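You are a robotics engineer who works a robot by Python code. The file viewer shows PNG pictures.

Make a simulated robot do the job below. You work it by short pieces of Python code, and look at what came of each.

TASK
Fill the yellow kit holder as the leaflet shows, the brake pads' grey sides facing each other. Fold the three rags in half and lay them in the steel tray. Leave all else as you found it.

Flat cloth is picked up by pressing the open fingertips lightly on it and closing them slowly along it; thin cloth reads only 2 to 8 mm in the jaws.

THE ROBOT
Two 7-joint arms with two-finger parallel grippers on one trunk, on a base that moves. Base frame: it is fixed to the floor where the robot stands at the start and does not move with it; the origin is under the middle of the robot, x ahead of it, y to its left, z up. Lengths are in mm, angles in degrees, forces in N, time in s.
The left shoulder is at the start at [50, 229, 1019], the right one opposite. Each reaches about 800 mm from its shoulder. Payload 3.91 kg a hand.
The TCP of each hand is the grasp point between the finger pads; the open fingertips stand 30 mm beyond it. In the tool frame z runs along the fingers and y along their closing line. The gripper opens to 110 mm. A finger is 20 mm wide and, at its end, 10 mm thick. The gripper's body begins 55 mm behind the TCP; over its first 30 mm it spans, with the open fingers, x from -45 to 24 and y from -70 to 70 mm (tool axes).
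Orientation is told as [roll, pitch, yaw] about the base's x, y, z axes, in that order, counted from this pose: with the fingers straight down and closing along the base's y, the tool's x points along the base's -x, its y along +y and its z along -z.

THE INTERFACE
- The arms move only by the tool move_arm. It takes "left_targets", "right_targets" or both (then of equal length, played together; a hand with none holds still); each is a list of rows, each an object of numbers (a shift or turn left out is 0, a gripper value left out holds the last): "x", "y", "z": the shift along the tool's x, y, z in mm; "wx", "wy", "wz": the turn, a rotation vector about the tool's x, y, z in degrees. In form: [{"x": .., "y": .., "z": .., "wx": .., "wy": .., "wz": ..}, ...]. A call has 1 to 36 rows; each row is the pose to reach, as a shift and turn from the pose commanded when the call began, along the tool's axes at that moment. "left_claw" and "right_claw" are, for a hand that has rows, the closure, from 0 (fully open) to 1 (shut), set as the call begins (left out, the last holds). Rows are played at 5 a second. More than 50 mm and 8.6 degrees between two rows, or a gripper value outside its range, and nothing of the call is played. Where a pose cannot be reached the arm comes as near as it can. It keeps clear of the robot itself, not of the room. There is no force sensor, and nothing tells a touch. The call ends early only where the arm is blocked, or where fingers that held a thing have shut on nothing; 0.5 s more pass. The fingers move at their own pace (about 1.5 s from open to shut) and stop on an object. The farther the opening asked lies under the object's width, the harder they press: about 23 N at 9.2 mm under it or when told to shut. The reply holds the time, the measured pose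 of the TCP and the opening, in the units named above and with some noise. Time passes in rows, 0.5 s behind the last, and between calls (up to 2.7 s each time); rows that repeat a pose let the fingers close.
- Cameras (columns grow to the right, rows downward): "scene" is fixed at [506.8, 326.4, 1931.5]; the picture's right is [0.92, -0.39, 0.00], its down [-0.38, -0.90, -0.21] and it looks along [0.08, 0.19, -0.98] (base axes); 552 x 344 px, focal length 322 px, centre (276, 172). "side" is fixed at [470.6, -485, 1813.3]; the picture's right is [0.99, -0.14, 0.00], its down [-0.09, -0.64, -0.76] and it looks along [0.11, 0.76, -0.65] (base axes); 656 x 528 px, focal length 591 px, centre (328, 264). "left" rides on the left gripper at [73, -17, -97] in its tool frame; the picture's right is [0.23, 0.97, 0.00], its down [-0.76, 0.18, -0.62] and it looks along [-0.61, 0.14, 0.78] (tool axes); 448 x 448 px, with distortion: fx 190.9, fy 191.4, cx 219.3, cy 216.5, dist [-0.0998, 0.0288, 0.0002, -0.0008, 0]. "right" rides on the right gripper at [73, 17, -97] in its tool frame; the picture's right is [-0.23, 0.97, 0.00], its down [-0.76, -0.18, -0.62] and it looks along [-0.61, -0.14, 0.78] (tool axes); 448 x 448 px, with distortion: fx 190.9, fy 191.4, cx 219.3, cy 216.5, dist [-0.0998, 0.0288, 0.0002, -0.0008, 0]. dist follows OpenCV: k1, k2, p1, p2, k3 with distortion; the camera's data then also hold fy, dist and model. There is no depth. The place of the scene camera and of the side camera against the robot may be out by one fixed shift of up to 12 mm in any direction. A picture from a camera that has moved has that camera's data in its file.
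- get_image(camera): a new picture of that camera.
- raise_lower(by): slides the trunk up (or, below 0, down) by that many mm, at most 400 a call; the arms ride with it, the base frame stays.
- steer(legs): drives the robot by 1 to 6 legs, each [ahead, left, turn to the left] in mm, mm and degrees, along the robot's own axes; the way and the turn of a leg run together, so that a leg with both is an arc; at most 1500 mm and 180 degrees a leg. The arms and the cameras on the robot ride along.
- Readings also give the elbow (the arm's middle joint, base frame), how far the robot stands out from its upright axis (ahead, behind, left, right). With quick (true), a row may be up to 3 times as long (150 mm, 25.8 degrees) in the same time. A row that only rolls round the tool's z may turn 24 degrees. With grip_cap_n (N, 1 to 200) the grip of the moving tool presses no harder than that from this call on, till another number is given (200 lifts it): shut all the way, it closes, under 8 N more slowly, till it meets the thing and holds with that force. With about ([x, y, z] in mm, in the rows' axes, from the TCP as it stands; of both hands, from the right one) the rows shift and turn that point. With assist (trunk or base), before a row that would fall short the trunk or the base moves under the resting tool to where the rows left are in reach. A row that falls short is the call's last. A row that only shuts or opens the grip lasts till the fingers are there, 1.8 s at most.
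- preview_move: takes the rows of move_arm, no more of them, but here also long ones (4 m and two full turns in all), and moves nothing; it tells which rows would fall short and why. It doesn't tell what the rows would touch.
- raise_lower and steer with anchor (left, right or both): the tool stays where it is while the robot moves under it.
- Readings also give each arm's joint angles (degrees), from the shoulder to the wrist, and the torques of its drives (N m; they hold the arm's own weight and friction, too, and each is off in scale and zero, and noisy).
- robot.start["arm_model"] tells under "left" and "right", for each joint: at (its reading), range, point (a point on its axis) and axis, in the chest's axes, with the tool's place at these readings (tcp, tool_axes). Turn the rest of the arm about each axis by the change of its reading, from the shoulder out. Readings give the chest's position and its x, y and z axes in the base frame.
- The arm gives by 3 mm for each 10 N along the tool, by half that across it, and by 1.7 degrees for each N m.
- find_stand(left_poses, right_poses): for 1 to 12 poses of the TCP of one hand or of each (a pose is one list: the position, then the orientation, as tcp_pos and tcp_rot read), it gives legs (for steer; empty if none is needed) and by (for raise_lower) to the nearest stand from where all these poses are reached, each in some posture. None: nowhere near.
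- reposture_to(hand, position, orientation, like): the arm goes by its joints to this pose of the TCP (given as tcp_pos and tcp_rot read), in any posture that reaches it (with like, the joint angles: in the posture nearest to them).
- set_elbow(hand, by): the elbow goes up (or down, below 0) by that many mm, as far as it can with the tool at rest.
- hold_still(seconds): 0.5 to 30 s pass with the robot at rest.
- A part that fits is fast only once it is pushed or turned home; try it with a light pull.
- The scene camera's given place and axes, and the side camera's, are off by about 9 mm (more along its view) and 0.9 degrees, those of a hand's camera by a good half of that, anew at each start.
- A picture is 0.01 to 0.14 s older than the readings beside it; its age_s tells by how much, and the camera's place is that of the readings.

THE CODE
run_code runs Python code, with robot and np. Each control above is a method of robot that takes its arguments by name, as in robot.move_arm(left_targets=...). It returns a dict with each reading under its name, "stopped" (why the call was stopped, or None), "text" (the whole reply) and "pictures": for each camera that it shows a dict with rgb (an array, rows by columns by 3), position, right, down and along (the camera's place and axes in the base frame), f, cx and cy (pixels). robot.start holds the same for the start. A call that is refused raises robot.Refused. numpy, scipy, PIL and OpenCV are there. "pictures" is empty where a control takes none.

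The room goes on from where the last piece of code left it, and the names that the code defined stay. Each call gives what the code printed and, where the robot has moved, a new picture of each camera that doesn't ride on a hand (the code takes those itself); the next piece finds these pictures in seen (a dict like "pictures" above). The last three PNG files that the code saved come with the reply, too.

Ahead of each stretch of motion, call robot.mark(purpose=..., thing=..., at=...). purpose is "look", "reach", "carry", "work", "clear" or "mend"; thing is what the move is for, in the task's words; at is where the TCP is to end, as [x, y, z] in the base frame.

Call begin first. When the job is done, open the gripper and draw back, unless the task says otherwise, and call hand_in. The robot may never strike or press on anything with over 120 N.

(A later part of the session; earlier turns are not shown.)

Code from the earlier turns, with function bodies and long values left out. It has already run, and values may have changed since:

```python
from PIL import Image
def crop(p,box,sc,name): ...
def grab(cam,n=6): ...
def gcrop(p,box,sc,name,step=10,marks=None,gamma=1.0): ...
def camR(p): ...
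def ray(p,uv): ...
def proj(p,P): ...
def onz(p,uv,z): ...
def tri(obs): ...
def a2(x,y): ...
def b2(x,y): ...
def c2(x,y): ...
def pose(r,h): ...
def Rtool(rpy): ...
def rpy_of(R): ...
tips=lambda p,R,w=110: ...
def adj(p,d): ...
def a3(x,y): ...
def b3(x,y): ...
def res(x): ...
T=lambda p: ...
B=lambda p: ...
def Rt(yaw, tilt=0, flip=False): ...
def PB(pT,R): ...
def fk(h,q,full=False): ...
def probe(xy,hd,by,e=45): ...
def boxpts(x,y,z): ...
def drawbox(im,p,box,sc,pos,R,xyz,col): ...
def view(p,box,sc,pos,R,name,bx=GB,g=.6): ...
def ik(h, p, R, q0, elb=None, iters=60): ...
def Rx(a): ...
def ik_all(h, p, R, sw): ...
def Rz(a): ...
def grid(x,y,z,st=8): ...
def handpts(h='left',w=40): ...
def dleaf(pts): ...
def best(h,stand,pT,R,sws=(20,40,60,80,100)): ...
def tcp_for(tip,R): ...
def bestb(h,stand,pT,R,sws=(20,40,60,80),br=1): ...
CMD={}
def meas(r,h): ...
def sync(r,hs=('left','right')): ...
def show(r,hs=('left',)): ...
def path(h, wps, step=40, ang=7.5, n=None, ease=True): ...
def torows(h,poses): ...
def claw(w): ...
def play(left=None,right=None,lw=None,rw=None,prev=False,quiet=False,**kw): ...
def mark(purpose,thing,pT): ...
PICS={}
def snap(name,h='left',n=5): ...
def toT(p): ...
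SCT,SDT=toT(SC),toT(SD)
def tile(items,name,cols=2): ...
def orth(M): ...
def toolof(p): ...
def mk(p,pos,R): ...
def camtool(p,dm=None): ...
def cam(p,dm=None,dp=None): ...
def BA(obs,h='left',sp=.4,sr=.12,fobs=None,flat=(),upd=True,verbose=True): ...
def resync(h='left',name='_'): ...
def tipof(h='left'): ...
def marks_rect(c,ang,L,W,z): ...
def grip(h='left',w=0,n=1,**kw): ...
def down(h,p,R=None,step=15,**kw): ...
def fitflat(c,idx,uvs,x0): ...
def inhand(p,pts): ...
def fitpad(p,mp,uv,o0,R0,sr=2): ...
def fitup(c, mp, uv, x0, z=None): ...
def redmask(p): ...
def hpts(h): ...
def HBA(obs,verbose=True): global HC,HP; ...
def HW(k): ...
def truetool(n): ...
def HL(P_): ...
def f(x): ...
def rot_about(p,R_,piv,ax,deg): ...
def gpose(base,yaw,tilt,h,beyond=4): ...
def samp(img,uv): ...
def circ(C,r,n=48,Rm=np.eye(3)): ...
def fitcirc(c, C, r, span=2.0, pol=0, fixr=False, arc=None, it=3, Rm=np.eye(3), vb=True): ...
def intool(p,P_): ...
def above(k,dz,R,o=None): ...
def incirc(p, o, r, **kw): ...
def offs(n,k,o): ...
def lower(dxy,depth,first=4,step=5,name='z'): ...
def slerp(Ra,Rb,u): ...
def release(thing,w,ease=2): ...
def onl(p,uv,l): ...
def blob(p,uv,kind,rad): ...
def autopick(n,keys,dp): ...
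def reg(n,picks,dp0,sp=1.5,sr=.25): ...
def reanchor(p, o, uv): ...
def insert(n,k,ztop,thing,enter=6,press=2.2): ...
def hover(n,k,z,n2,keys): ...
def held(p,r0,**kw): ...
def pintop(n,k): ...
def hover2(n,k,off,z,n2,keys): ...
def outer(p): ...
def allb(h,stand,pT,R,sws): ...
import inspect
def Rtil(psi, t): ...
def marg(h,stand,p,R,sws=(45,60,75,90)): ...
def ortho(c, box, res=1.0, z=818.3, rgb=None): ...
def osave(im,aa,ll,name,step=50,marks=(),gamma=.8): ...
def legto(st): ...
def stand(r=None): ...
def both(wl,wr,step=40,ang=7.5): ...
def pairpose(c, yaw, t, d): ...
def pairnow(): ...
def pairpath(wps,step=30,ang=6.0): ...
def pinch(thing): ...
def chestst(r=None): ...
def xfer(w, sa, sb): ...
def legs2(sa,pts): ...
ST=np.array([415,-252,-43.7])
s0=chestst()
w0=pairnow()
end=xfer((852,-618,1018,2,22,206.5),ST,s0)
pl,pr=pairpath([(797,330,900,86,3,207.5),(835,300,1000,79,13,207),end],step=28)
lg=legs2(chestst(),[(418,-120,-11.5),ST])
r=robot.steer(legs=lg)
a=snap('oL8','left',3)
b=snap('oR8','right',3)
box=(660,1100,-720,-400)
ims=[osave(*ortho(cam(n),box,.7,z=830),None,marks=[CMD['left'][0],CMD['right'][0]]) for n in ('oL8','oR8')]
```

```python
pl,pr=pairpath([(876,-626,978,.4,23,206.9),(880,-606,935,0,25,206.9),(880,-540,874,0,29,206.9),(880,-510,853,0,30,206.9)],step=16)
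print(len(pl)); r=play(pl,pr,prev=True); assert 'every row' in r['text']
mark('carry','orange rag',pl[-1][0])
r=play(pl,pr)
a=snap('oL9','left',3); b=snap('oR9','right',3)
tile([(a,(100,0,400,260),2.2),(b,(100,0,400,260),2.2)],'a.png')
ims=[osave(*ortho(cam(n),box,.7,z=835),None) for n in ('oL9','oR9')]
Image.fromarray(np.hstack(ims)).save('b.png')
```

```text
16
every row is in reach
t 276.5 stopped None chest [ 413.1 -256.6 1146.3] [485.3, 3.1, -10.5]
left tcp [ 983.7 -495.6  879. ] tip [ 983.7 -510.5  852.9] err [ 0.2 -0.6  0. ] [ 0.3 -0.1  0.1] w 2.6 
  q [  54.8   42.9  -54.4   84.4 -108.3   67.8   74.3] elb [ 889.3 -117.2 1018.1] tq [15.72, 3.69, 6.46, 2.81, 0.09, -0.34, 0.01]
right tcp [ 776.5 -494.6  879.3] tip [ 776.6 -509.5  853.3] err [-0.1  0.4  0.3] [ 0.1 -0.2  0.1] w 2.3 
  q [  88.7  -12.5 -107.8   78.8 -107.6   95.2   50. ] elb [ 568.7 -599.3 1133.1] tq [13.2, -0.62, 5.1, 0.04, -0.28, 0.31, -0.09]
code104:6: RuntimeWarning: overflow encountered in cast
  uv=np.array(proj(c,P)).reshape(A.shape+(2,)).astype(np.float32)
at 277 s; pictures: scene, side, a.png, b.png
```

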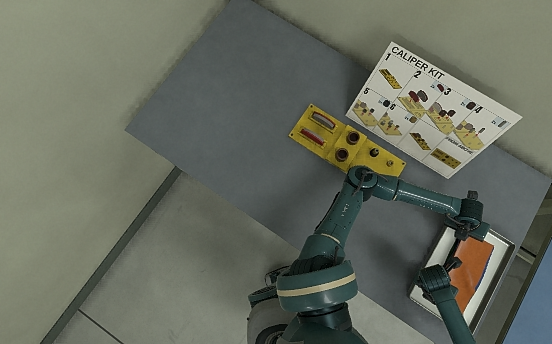

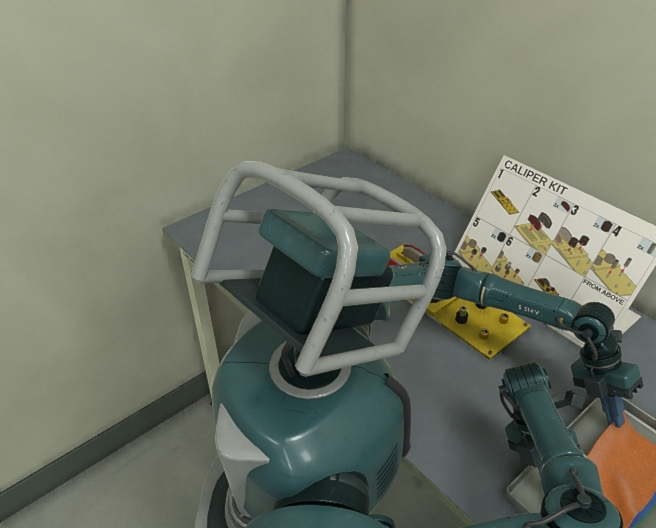

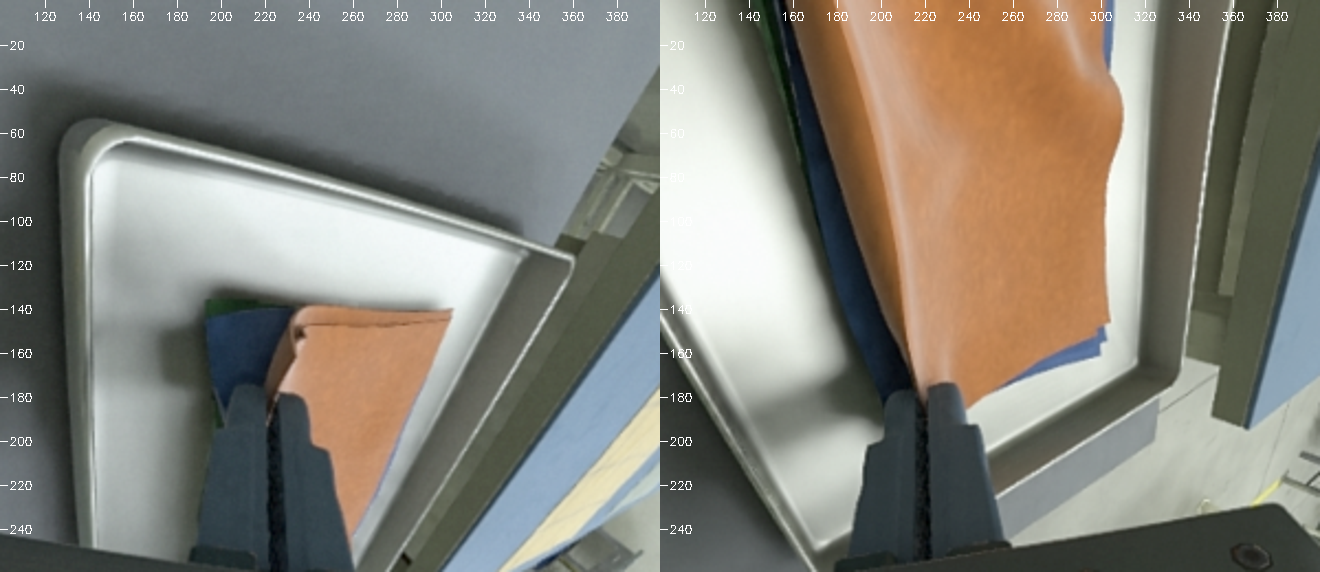

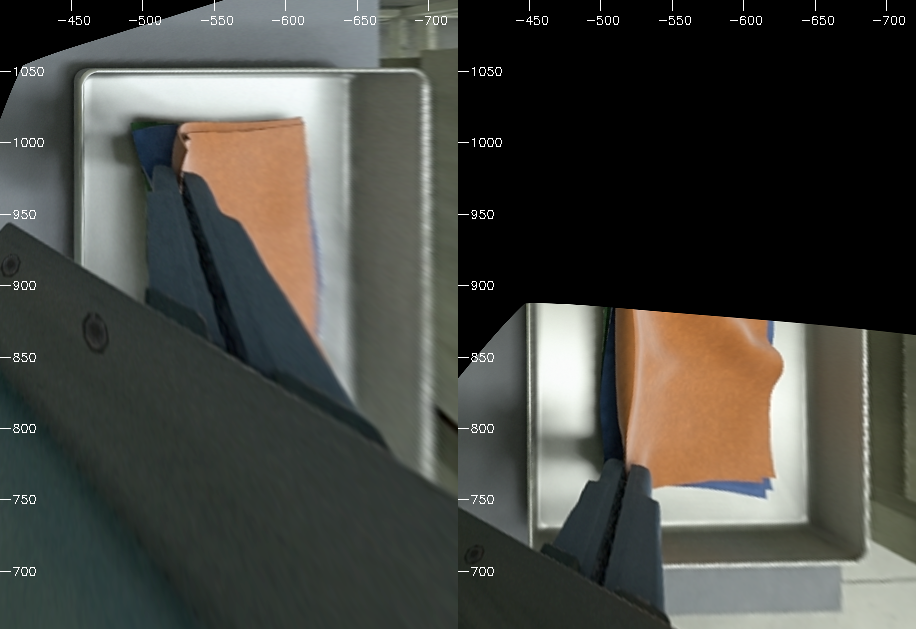

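```python
s=grab('scene',12); d=grab('side',12); b=snap('oR10','right',8); a=snap('oL10','left',8)
tile([(s,(420,215,520,335),6,None,1.0),(d,(566,408,656,528),6,None,1.0),(b,(170,0,340,170),3.8,None,1.1),(a,(180,110,330,280),3.8,None,1.1)],'a.png',2)
```

```text
at 277 s; pictures: a.png
```

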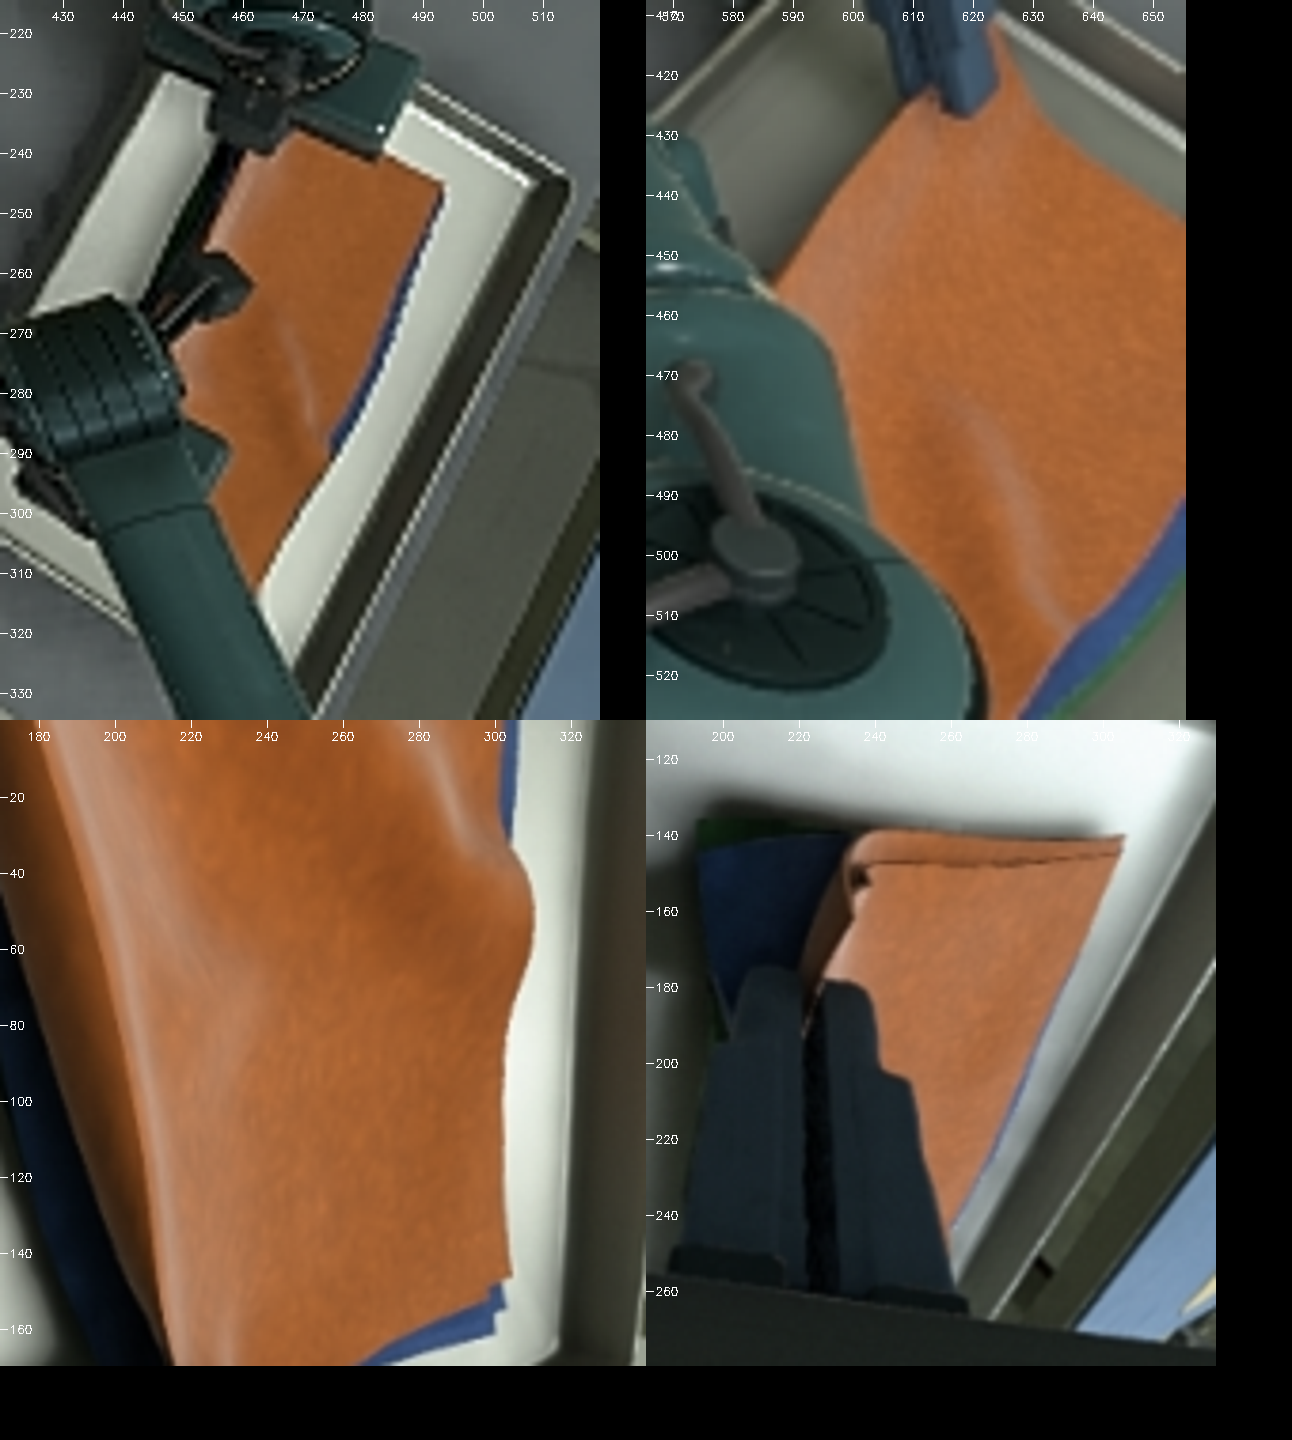

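```python
pl,pr=pairpath([(880,-494,860,0,30,208)],step=9)
mark('clear','orange rag',pl[-1][0])
r=play([CMD['left']]+pl,[CMD['right']]+pr,lw=20,rw=20)
a=snap('oL11','left',3); b=snap('oR11','right',3)
tile([(a,(100,0,400,280),2.2,None,1),(b,(100,0,400,280),2.2,None,1)],'a.png')
```

```text
t 278.9 stopped None chest [ 413.1 -256.6 1146.2] [485.3, 3.1, -10.5]
left tcp [ 984.6 -478.5  885.9] tip [ 984.7 -493.4  859.8] err [ 0.6  0.5 -0.1] [ 0.3 -0.1  0.1] w 20.5 
  q [  54.    46.   -53.5   87.5 -107.    68.3   74.4] elb [ 890.7 -100.3 1022.1] tq [14.9, 4.53, 7.03, 2.65, 0.16, -0.37, -0.01]
right tcp [ 775.7 -478.9  886.3] tip [ 775.8 -493.8  860.3] err [-0.3  0.1  0.3] [ 0.1 -0.2  0.1] w 20.5 
  q [  89.1  -14.3 -106.9   78.7 -106.7   96.6   51.2] elb [ 573.  -590.3 1135.9] tq [13.03, -0.49, 5.75, 0.28, -0.31, 0.34, -0.12]
at 279 s; pictures: scene, side, a.png
```

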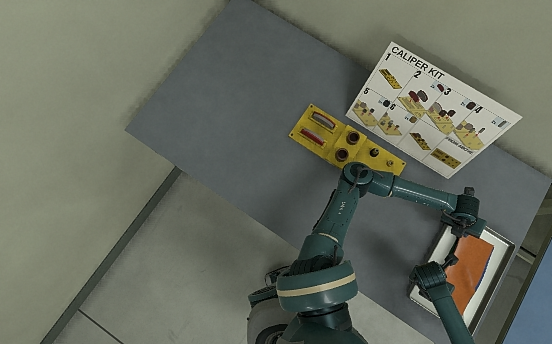

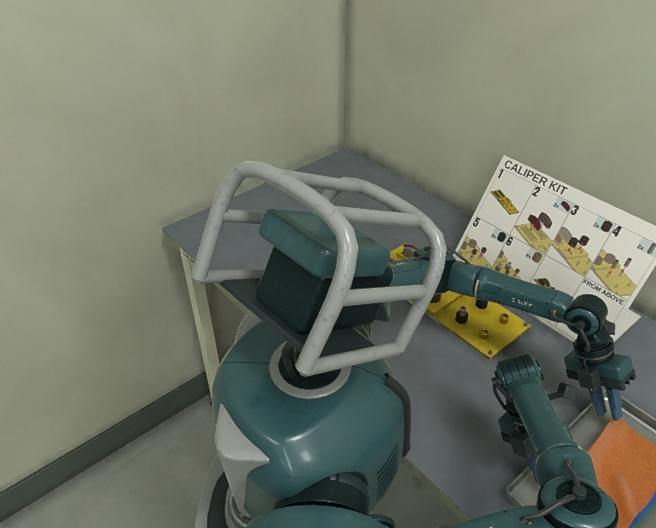

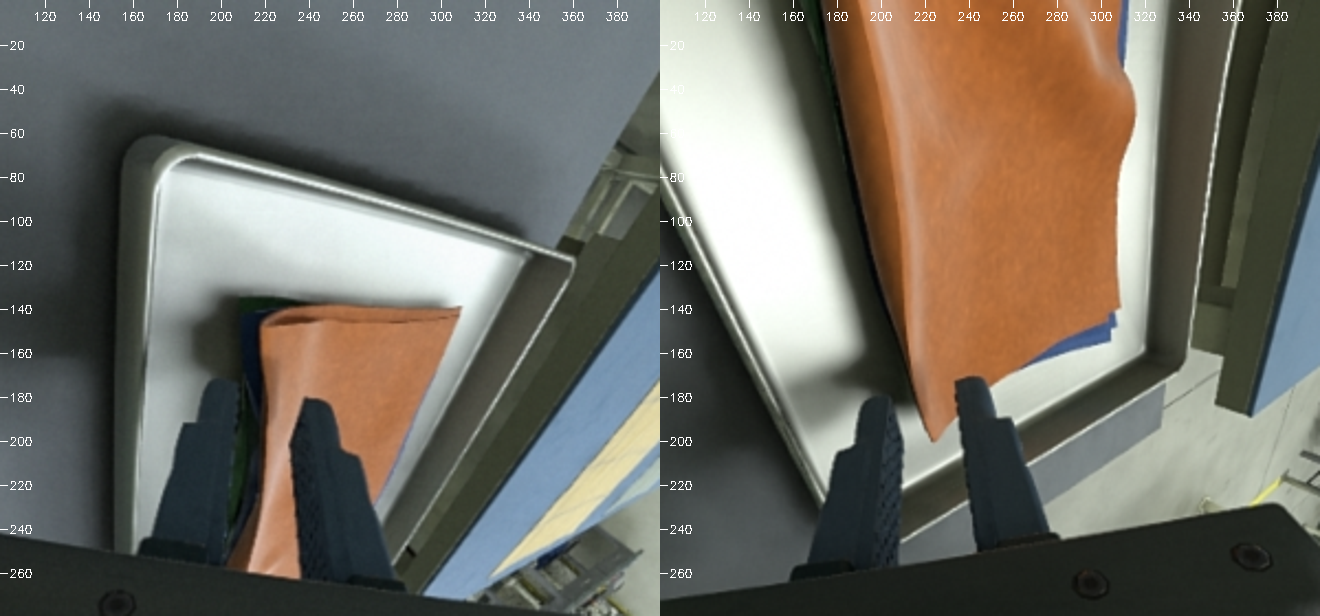

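```python
cl,Rl=CMD['left']; cr,Rr=CMD['right']
RL1=Rt(180); RR1=Rt(180)
wl=[(cl+[-10,18,70],slerp(Rl,RL1,.35)),((770,-290,1000),RL1)]
wr=[(cr+[-10,15,70],slerp(Rr,RR1,.35)),((610,-440,1000),RR1)]
pl,pr=both(wl,wr,step=38); print(len(pl))
r=play(pl,pr,prev=True); assert 'every row' in r['text']
mark('clear','orange rag',(770,-290,1000))
r=play(pl,pr,lw=110,rw=110,grip_cap_n=200)
s=grab('scene',12); d=grab('side',12)
S1=dict(SCT); S1['rgb']=s['rgb']
tile([(s,(400,195,530,344),4.6,None,1.0),(d,(496,378,656,528),4.4,None,1.0),(s,(280,90,420,210),4.6,None,.9),(d,(400,260,550,380),4.4,None,.9)],'a.png',2)
osave(*ortho(S1,(660,1100,-720,-400),.6,z=835),'b.png',gamma=1);
```

```text
12
every row is in reach
t 282.4 stopped None chest [ 413.3 -256.7 1147.5] [485.3, 3.1, -10.5]
left tcp [ 769.6 -289.6 1000.9] tip [ 769.6 -289.6  970.9] err [-0.4  0.4  0.9] [-0.1  0.  -0.1] w 109.6 
  q [ 72.3  63.3 -59.5 142.1 -83.3 105.1 120.8] elb [ 900.6  -30.8 1110.1] tq [9.39, 2.07, 4.87, -0.45, 0.04, 0.04, 0.08]
right tcp [ 610.  -440.3  999.9] tip [ 609.9 -440.4  969.9] err [-0.  -0.3 -0.1] [-0.2  0.2  0.1] w 109.6 
  q [ 91.3  13.8 -82.3 124.1 -84.4  96.2  67.3] elb [ 477.9 -707.8 1157. ] tq [11.89, -0.9, 5.69, 0.43, -0.01, -0.11, -0.12]
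at 282 s; pictures: scene, side, a.png, b.png
```

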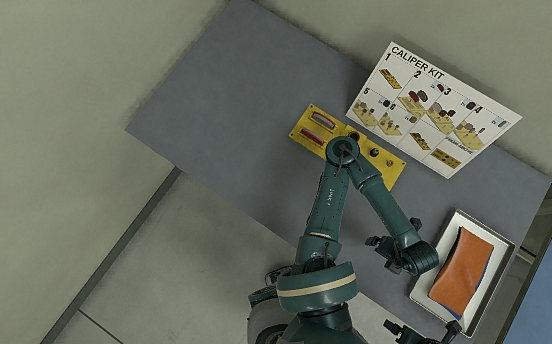

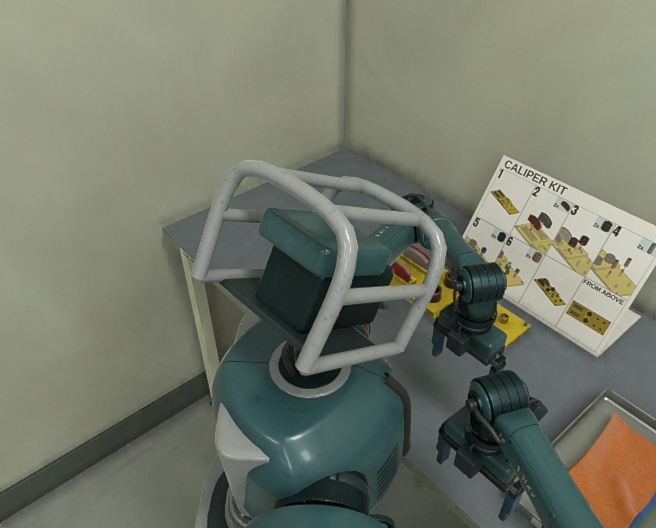

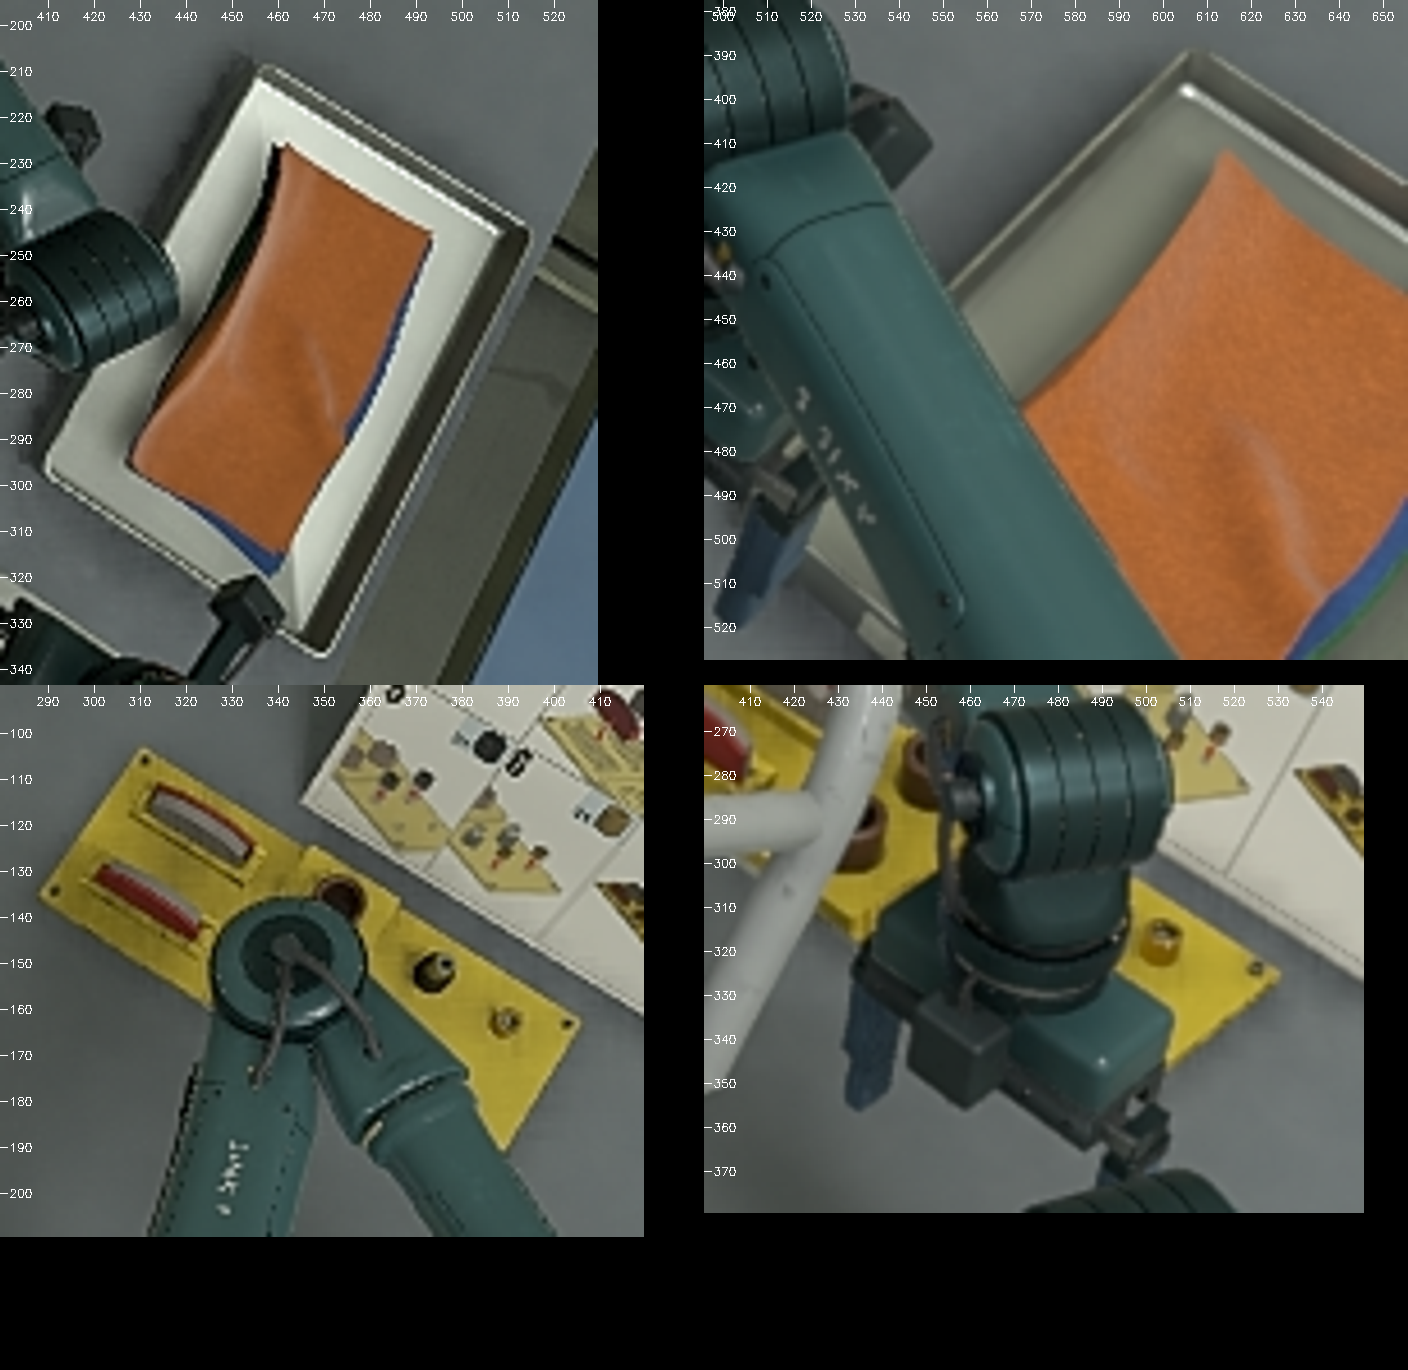

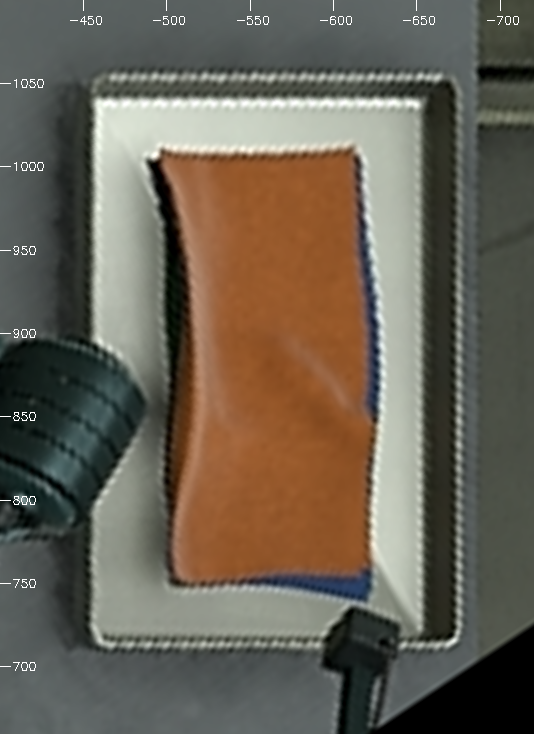

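```python
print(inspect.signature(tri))
S2=dict(SDT); S2['rgb']=d['rgb']
def tri2(c1,u1,c2,u2):
    o1,d1=ray(c1,u1); o2,d2=ray(c2,u2); t=np.linalg.lstsq(np.c_[d1,-d2],o2-o1,rcond=None)[0]; p,q=o1+t[0]*d1,o2+t[1]*d2; return (p+q)/2,np.linalg.norm(p-q)
print('far crease corner',tri2(S1,(461,226),S2,(614.3,411.5)))
print('wave at free edge',tri2(S1,(474,290),S2,(636,514)))
a=snap('endL','left',5); b=snap('endR','right',5)
tile([(a,(0,0,448,300),1.5,None,.9),(b,(0,0,448,300),1.5,None,.9),(PICS['oR7'],(200,40,350,250),3.2,None,.9),(PICS['bL5'],(0,0,230,150),2.9,None,.9)],'a.png',2)
```

```text
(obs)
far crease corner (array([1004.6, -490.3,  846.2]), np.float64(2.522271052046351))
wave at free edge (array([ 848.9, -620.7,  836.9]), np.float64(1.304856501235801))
at 282 s; pictures: a.png
```

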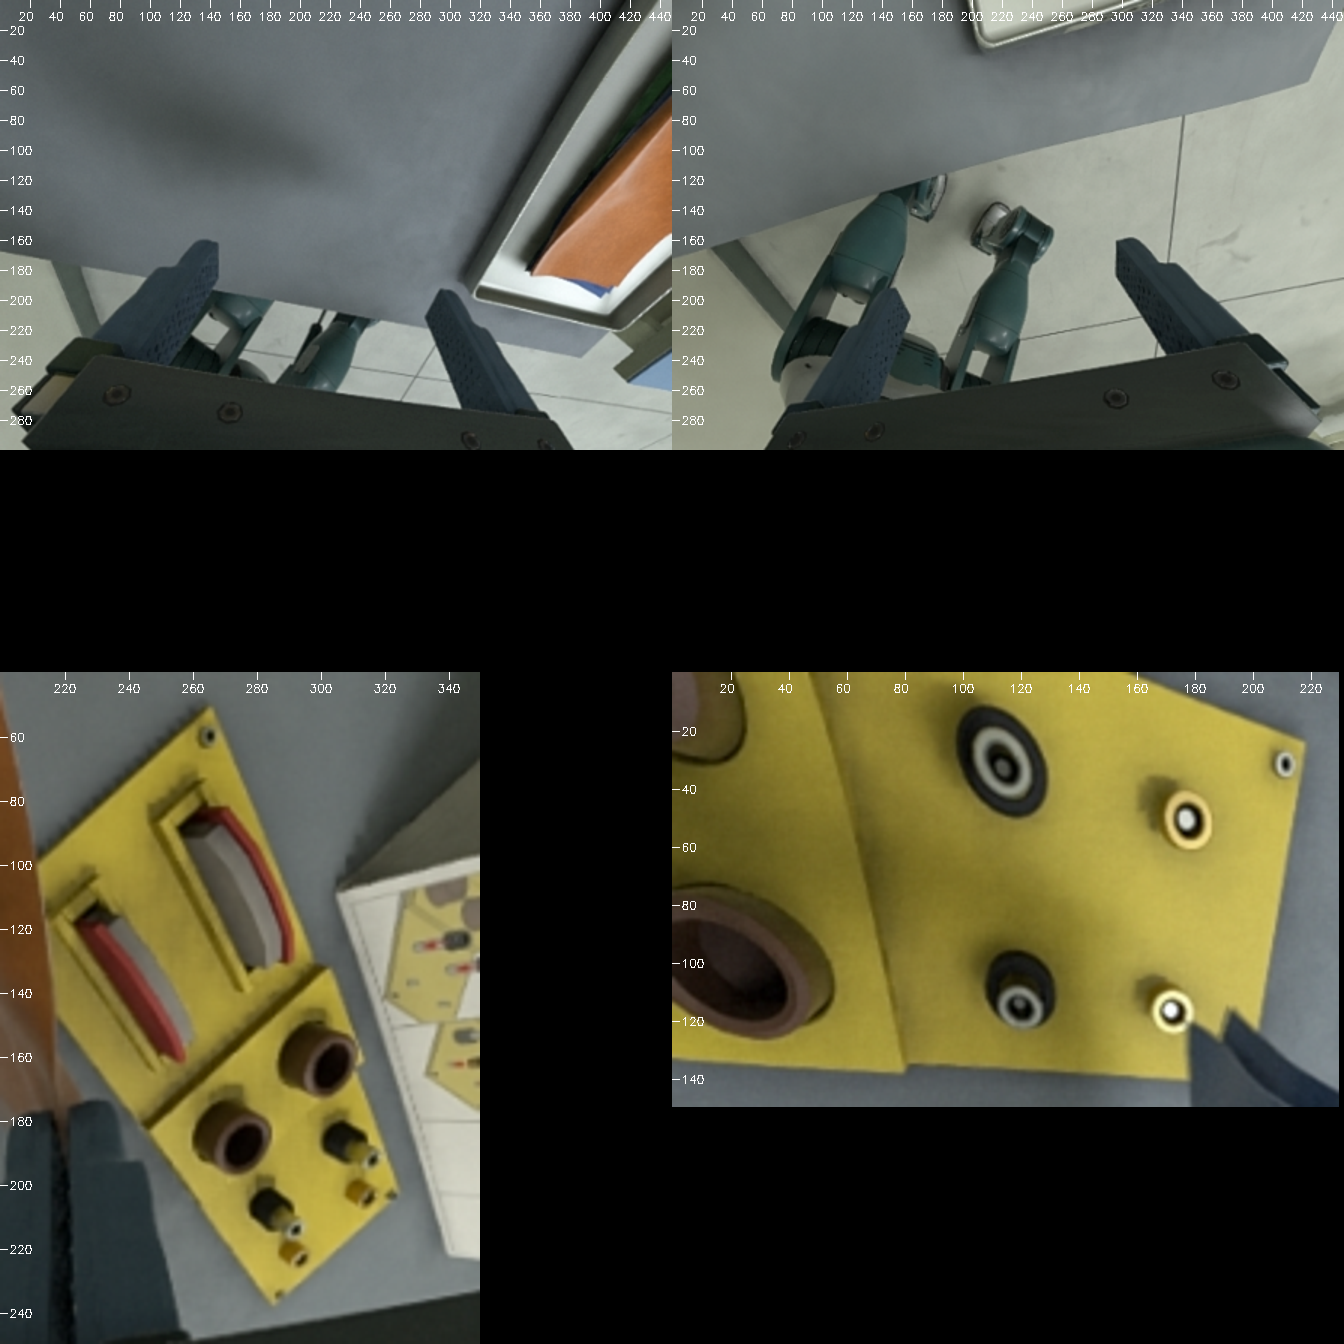

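Request:
hand_in()

```text
Handed in.
```

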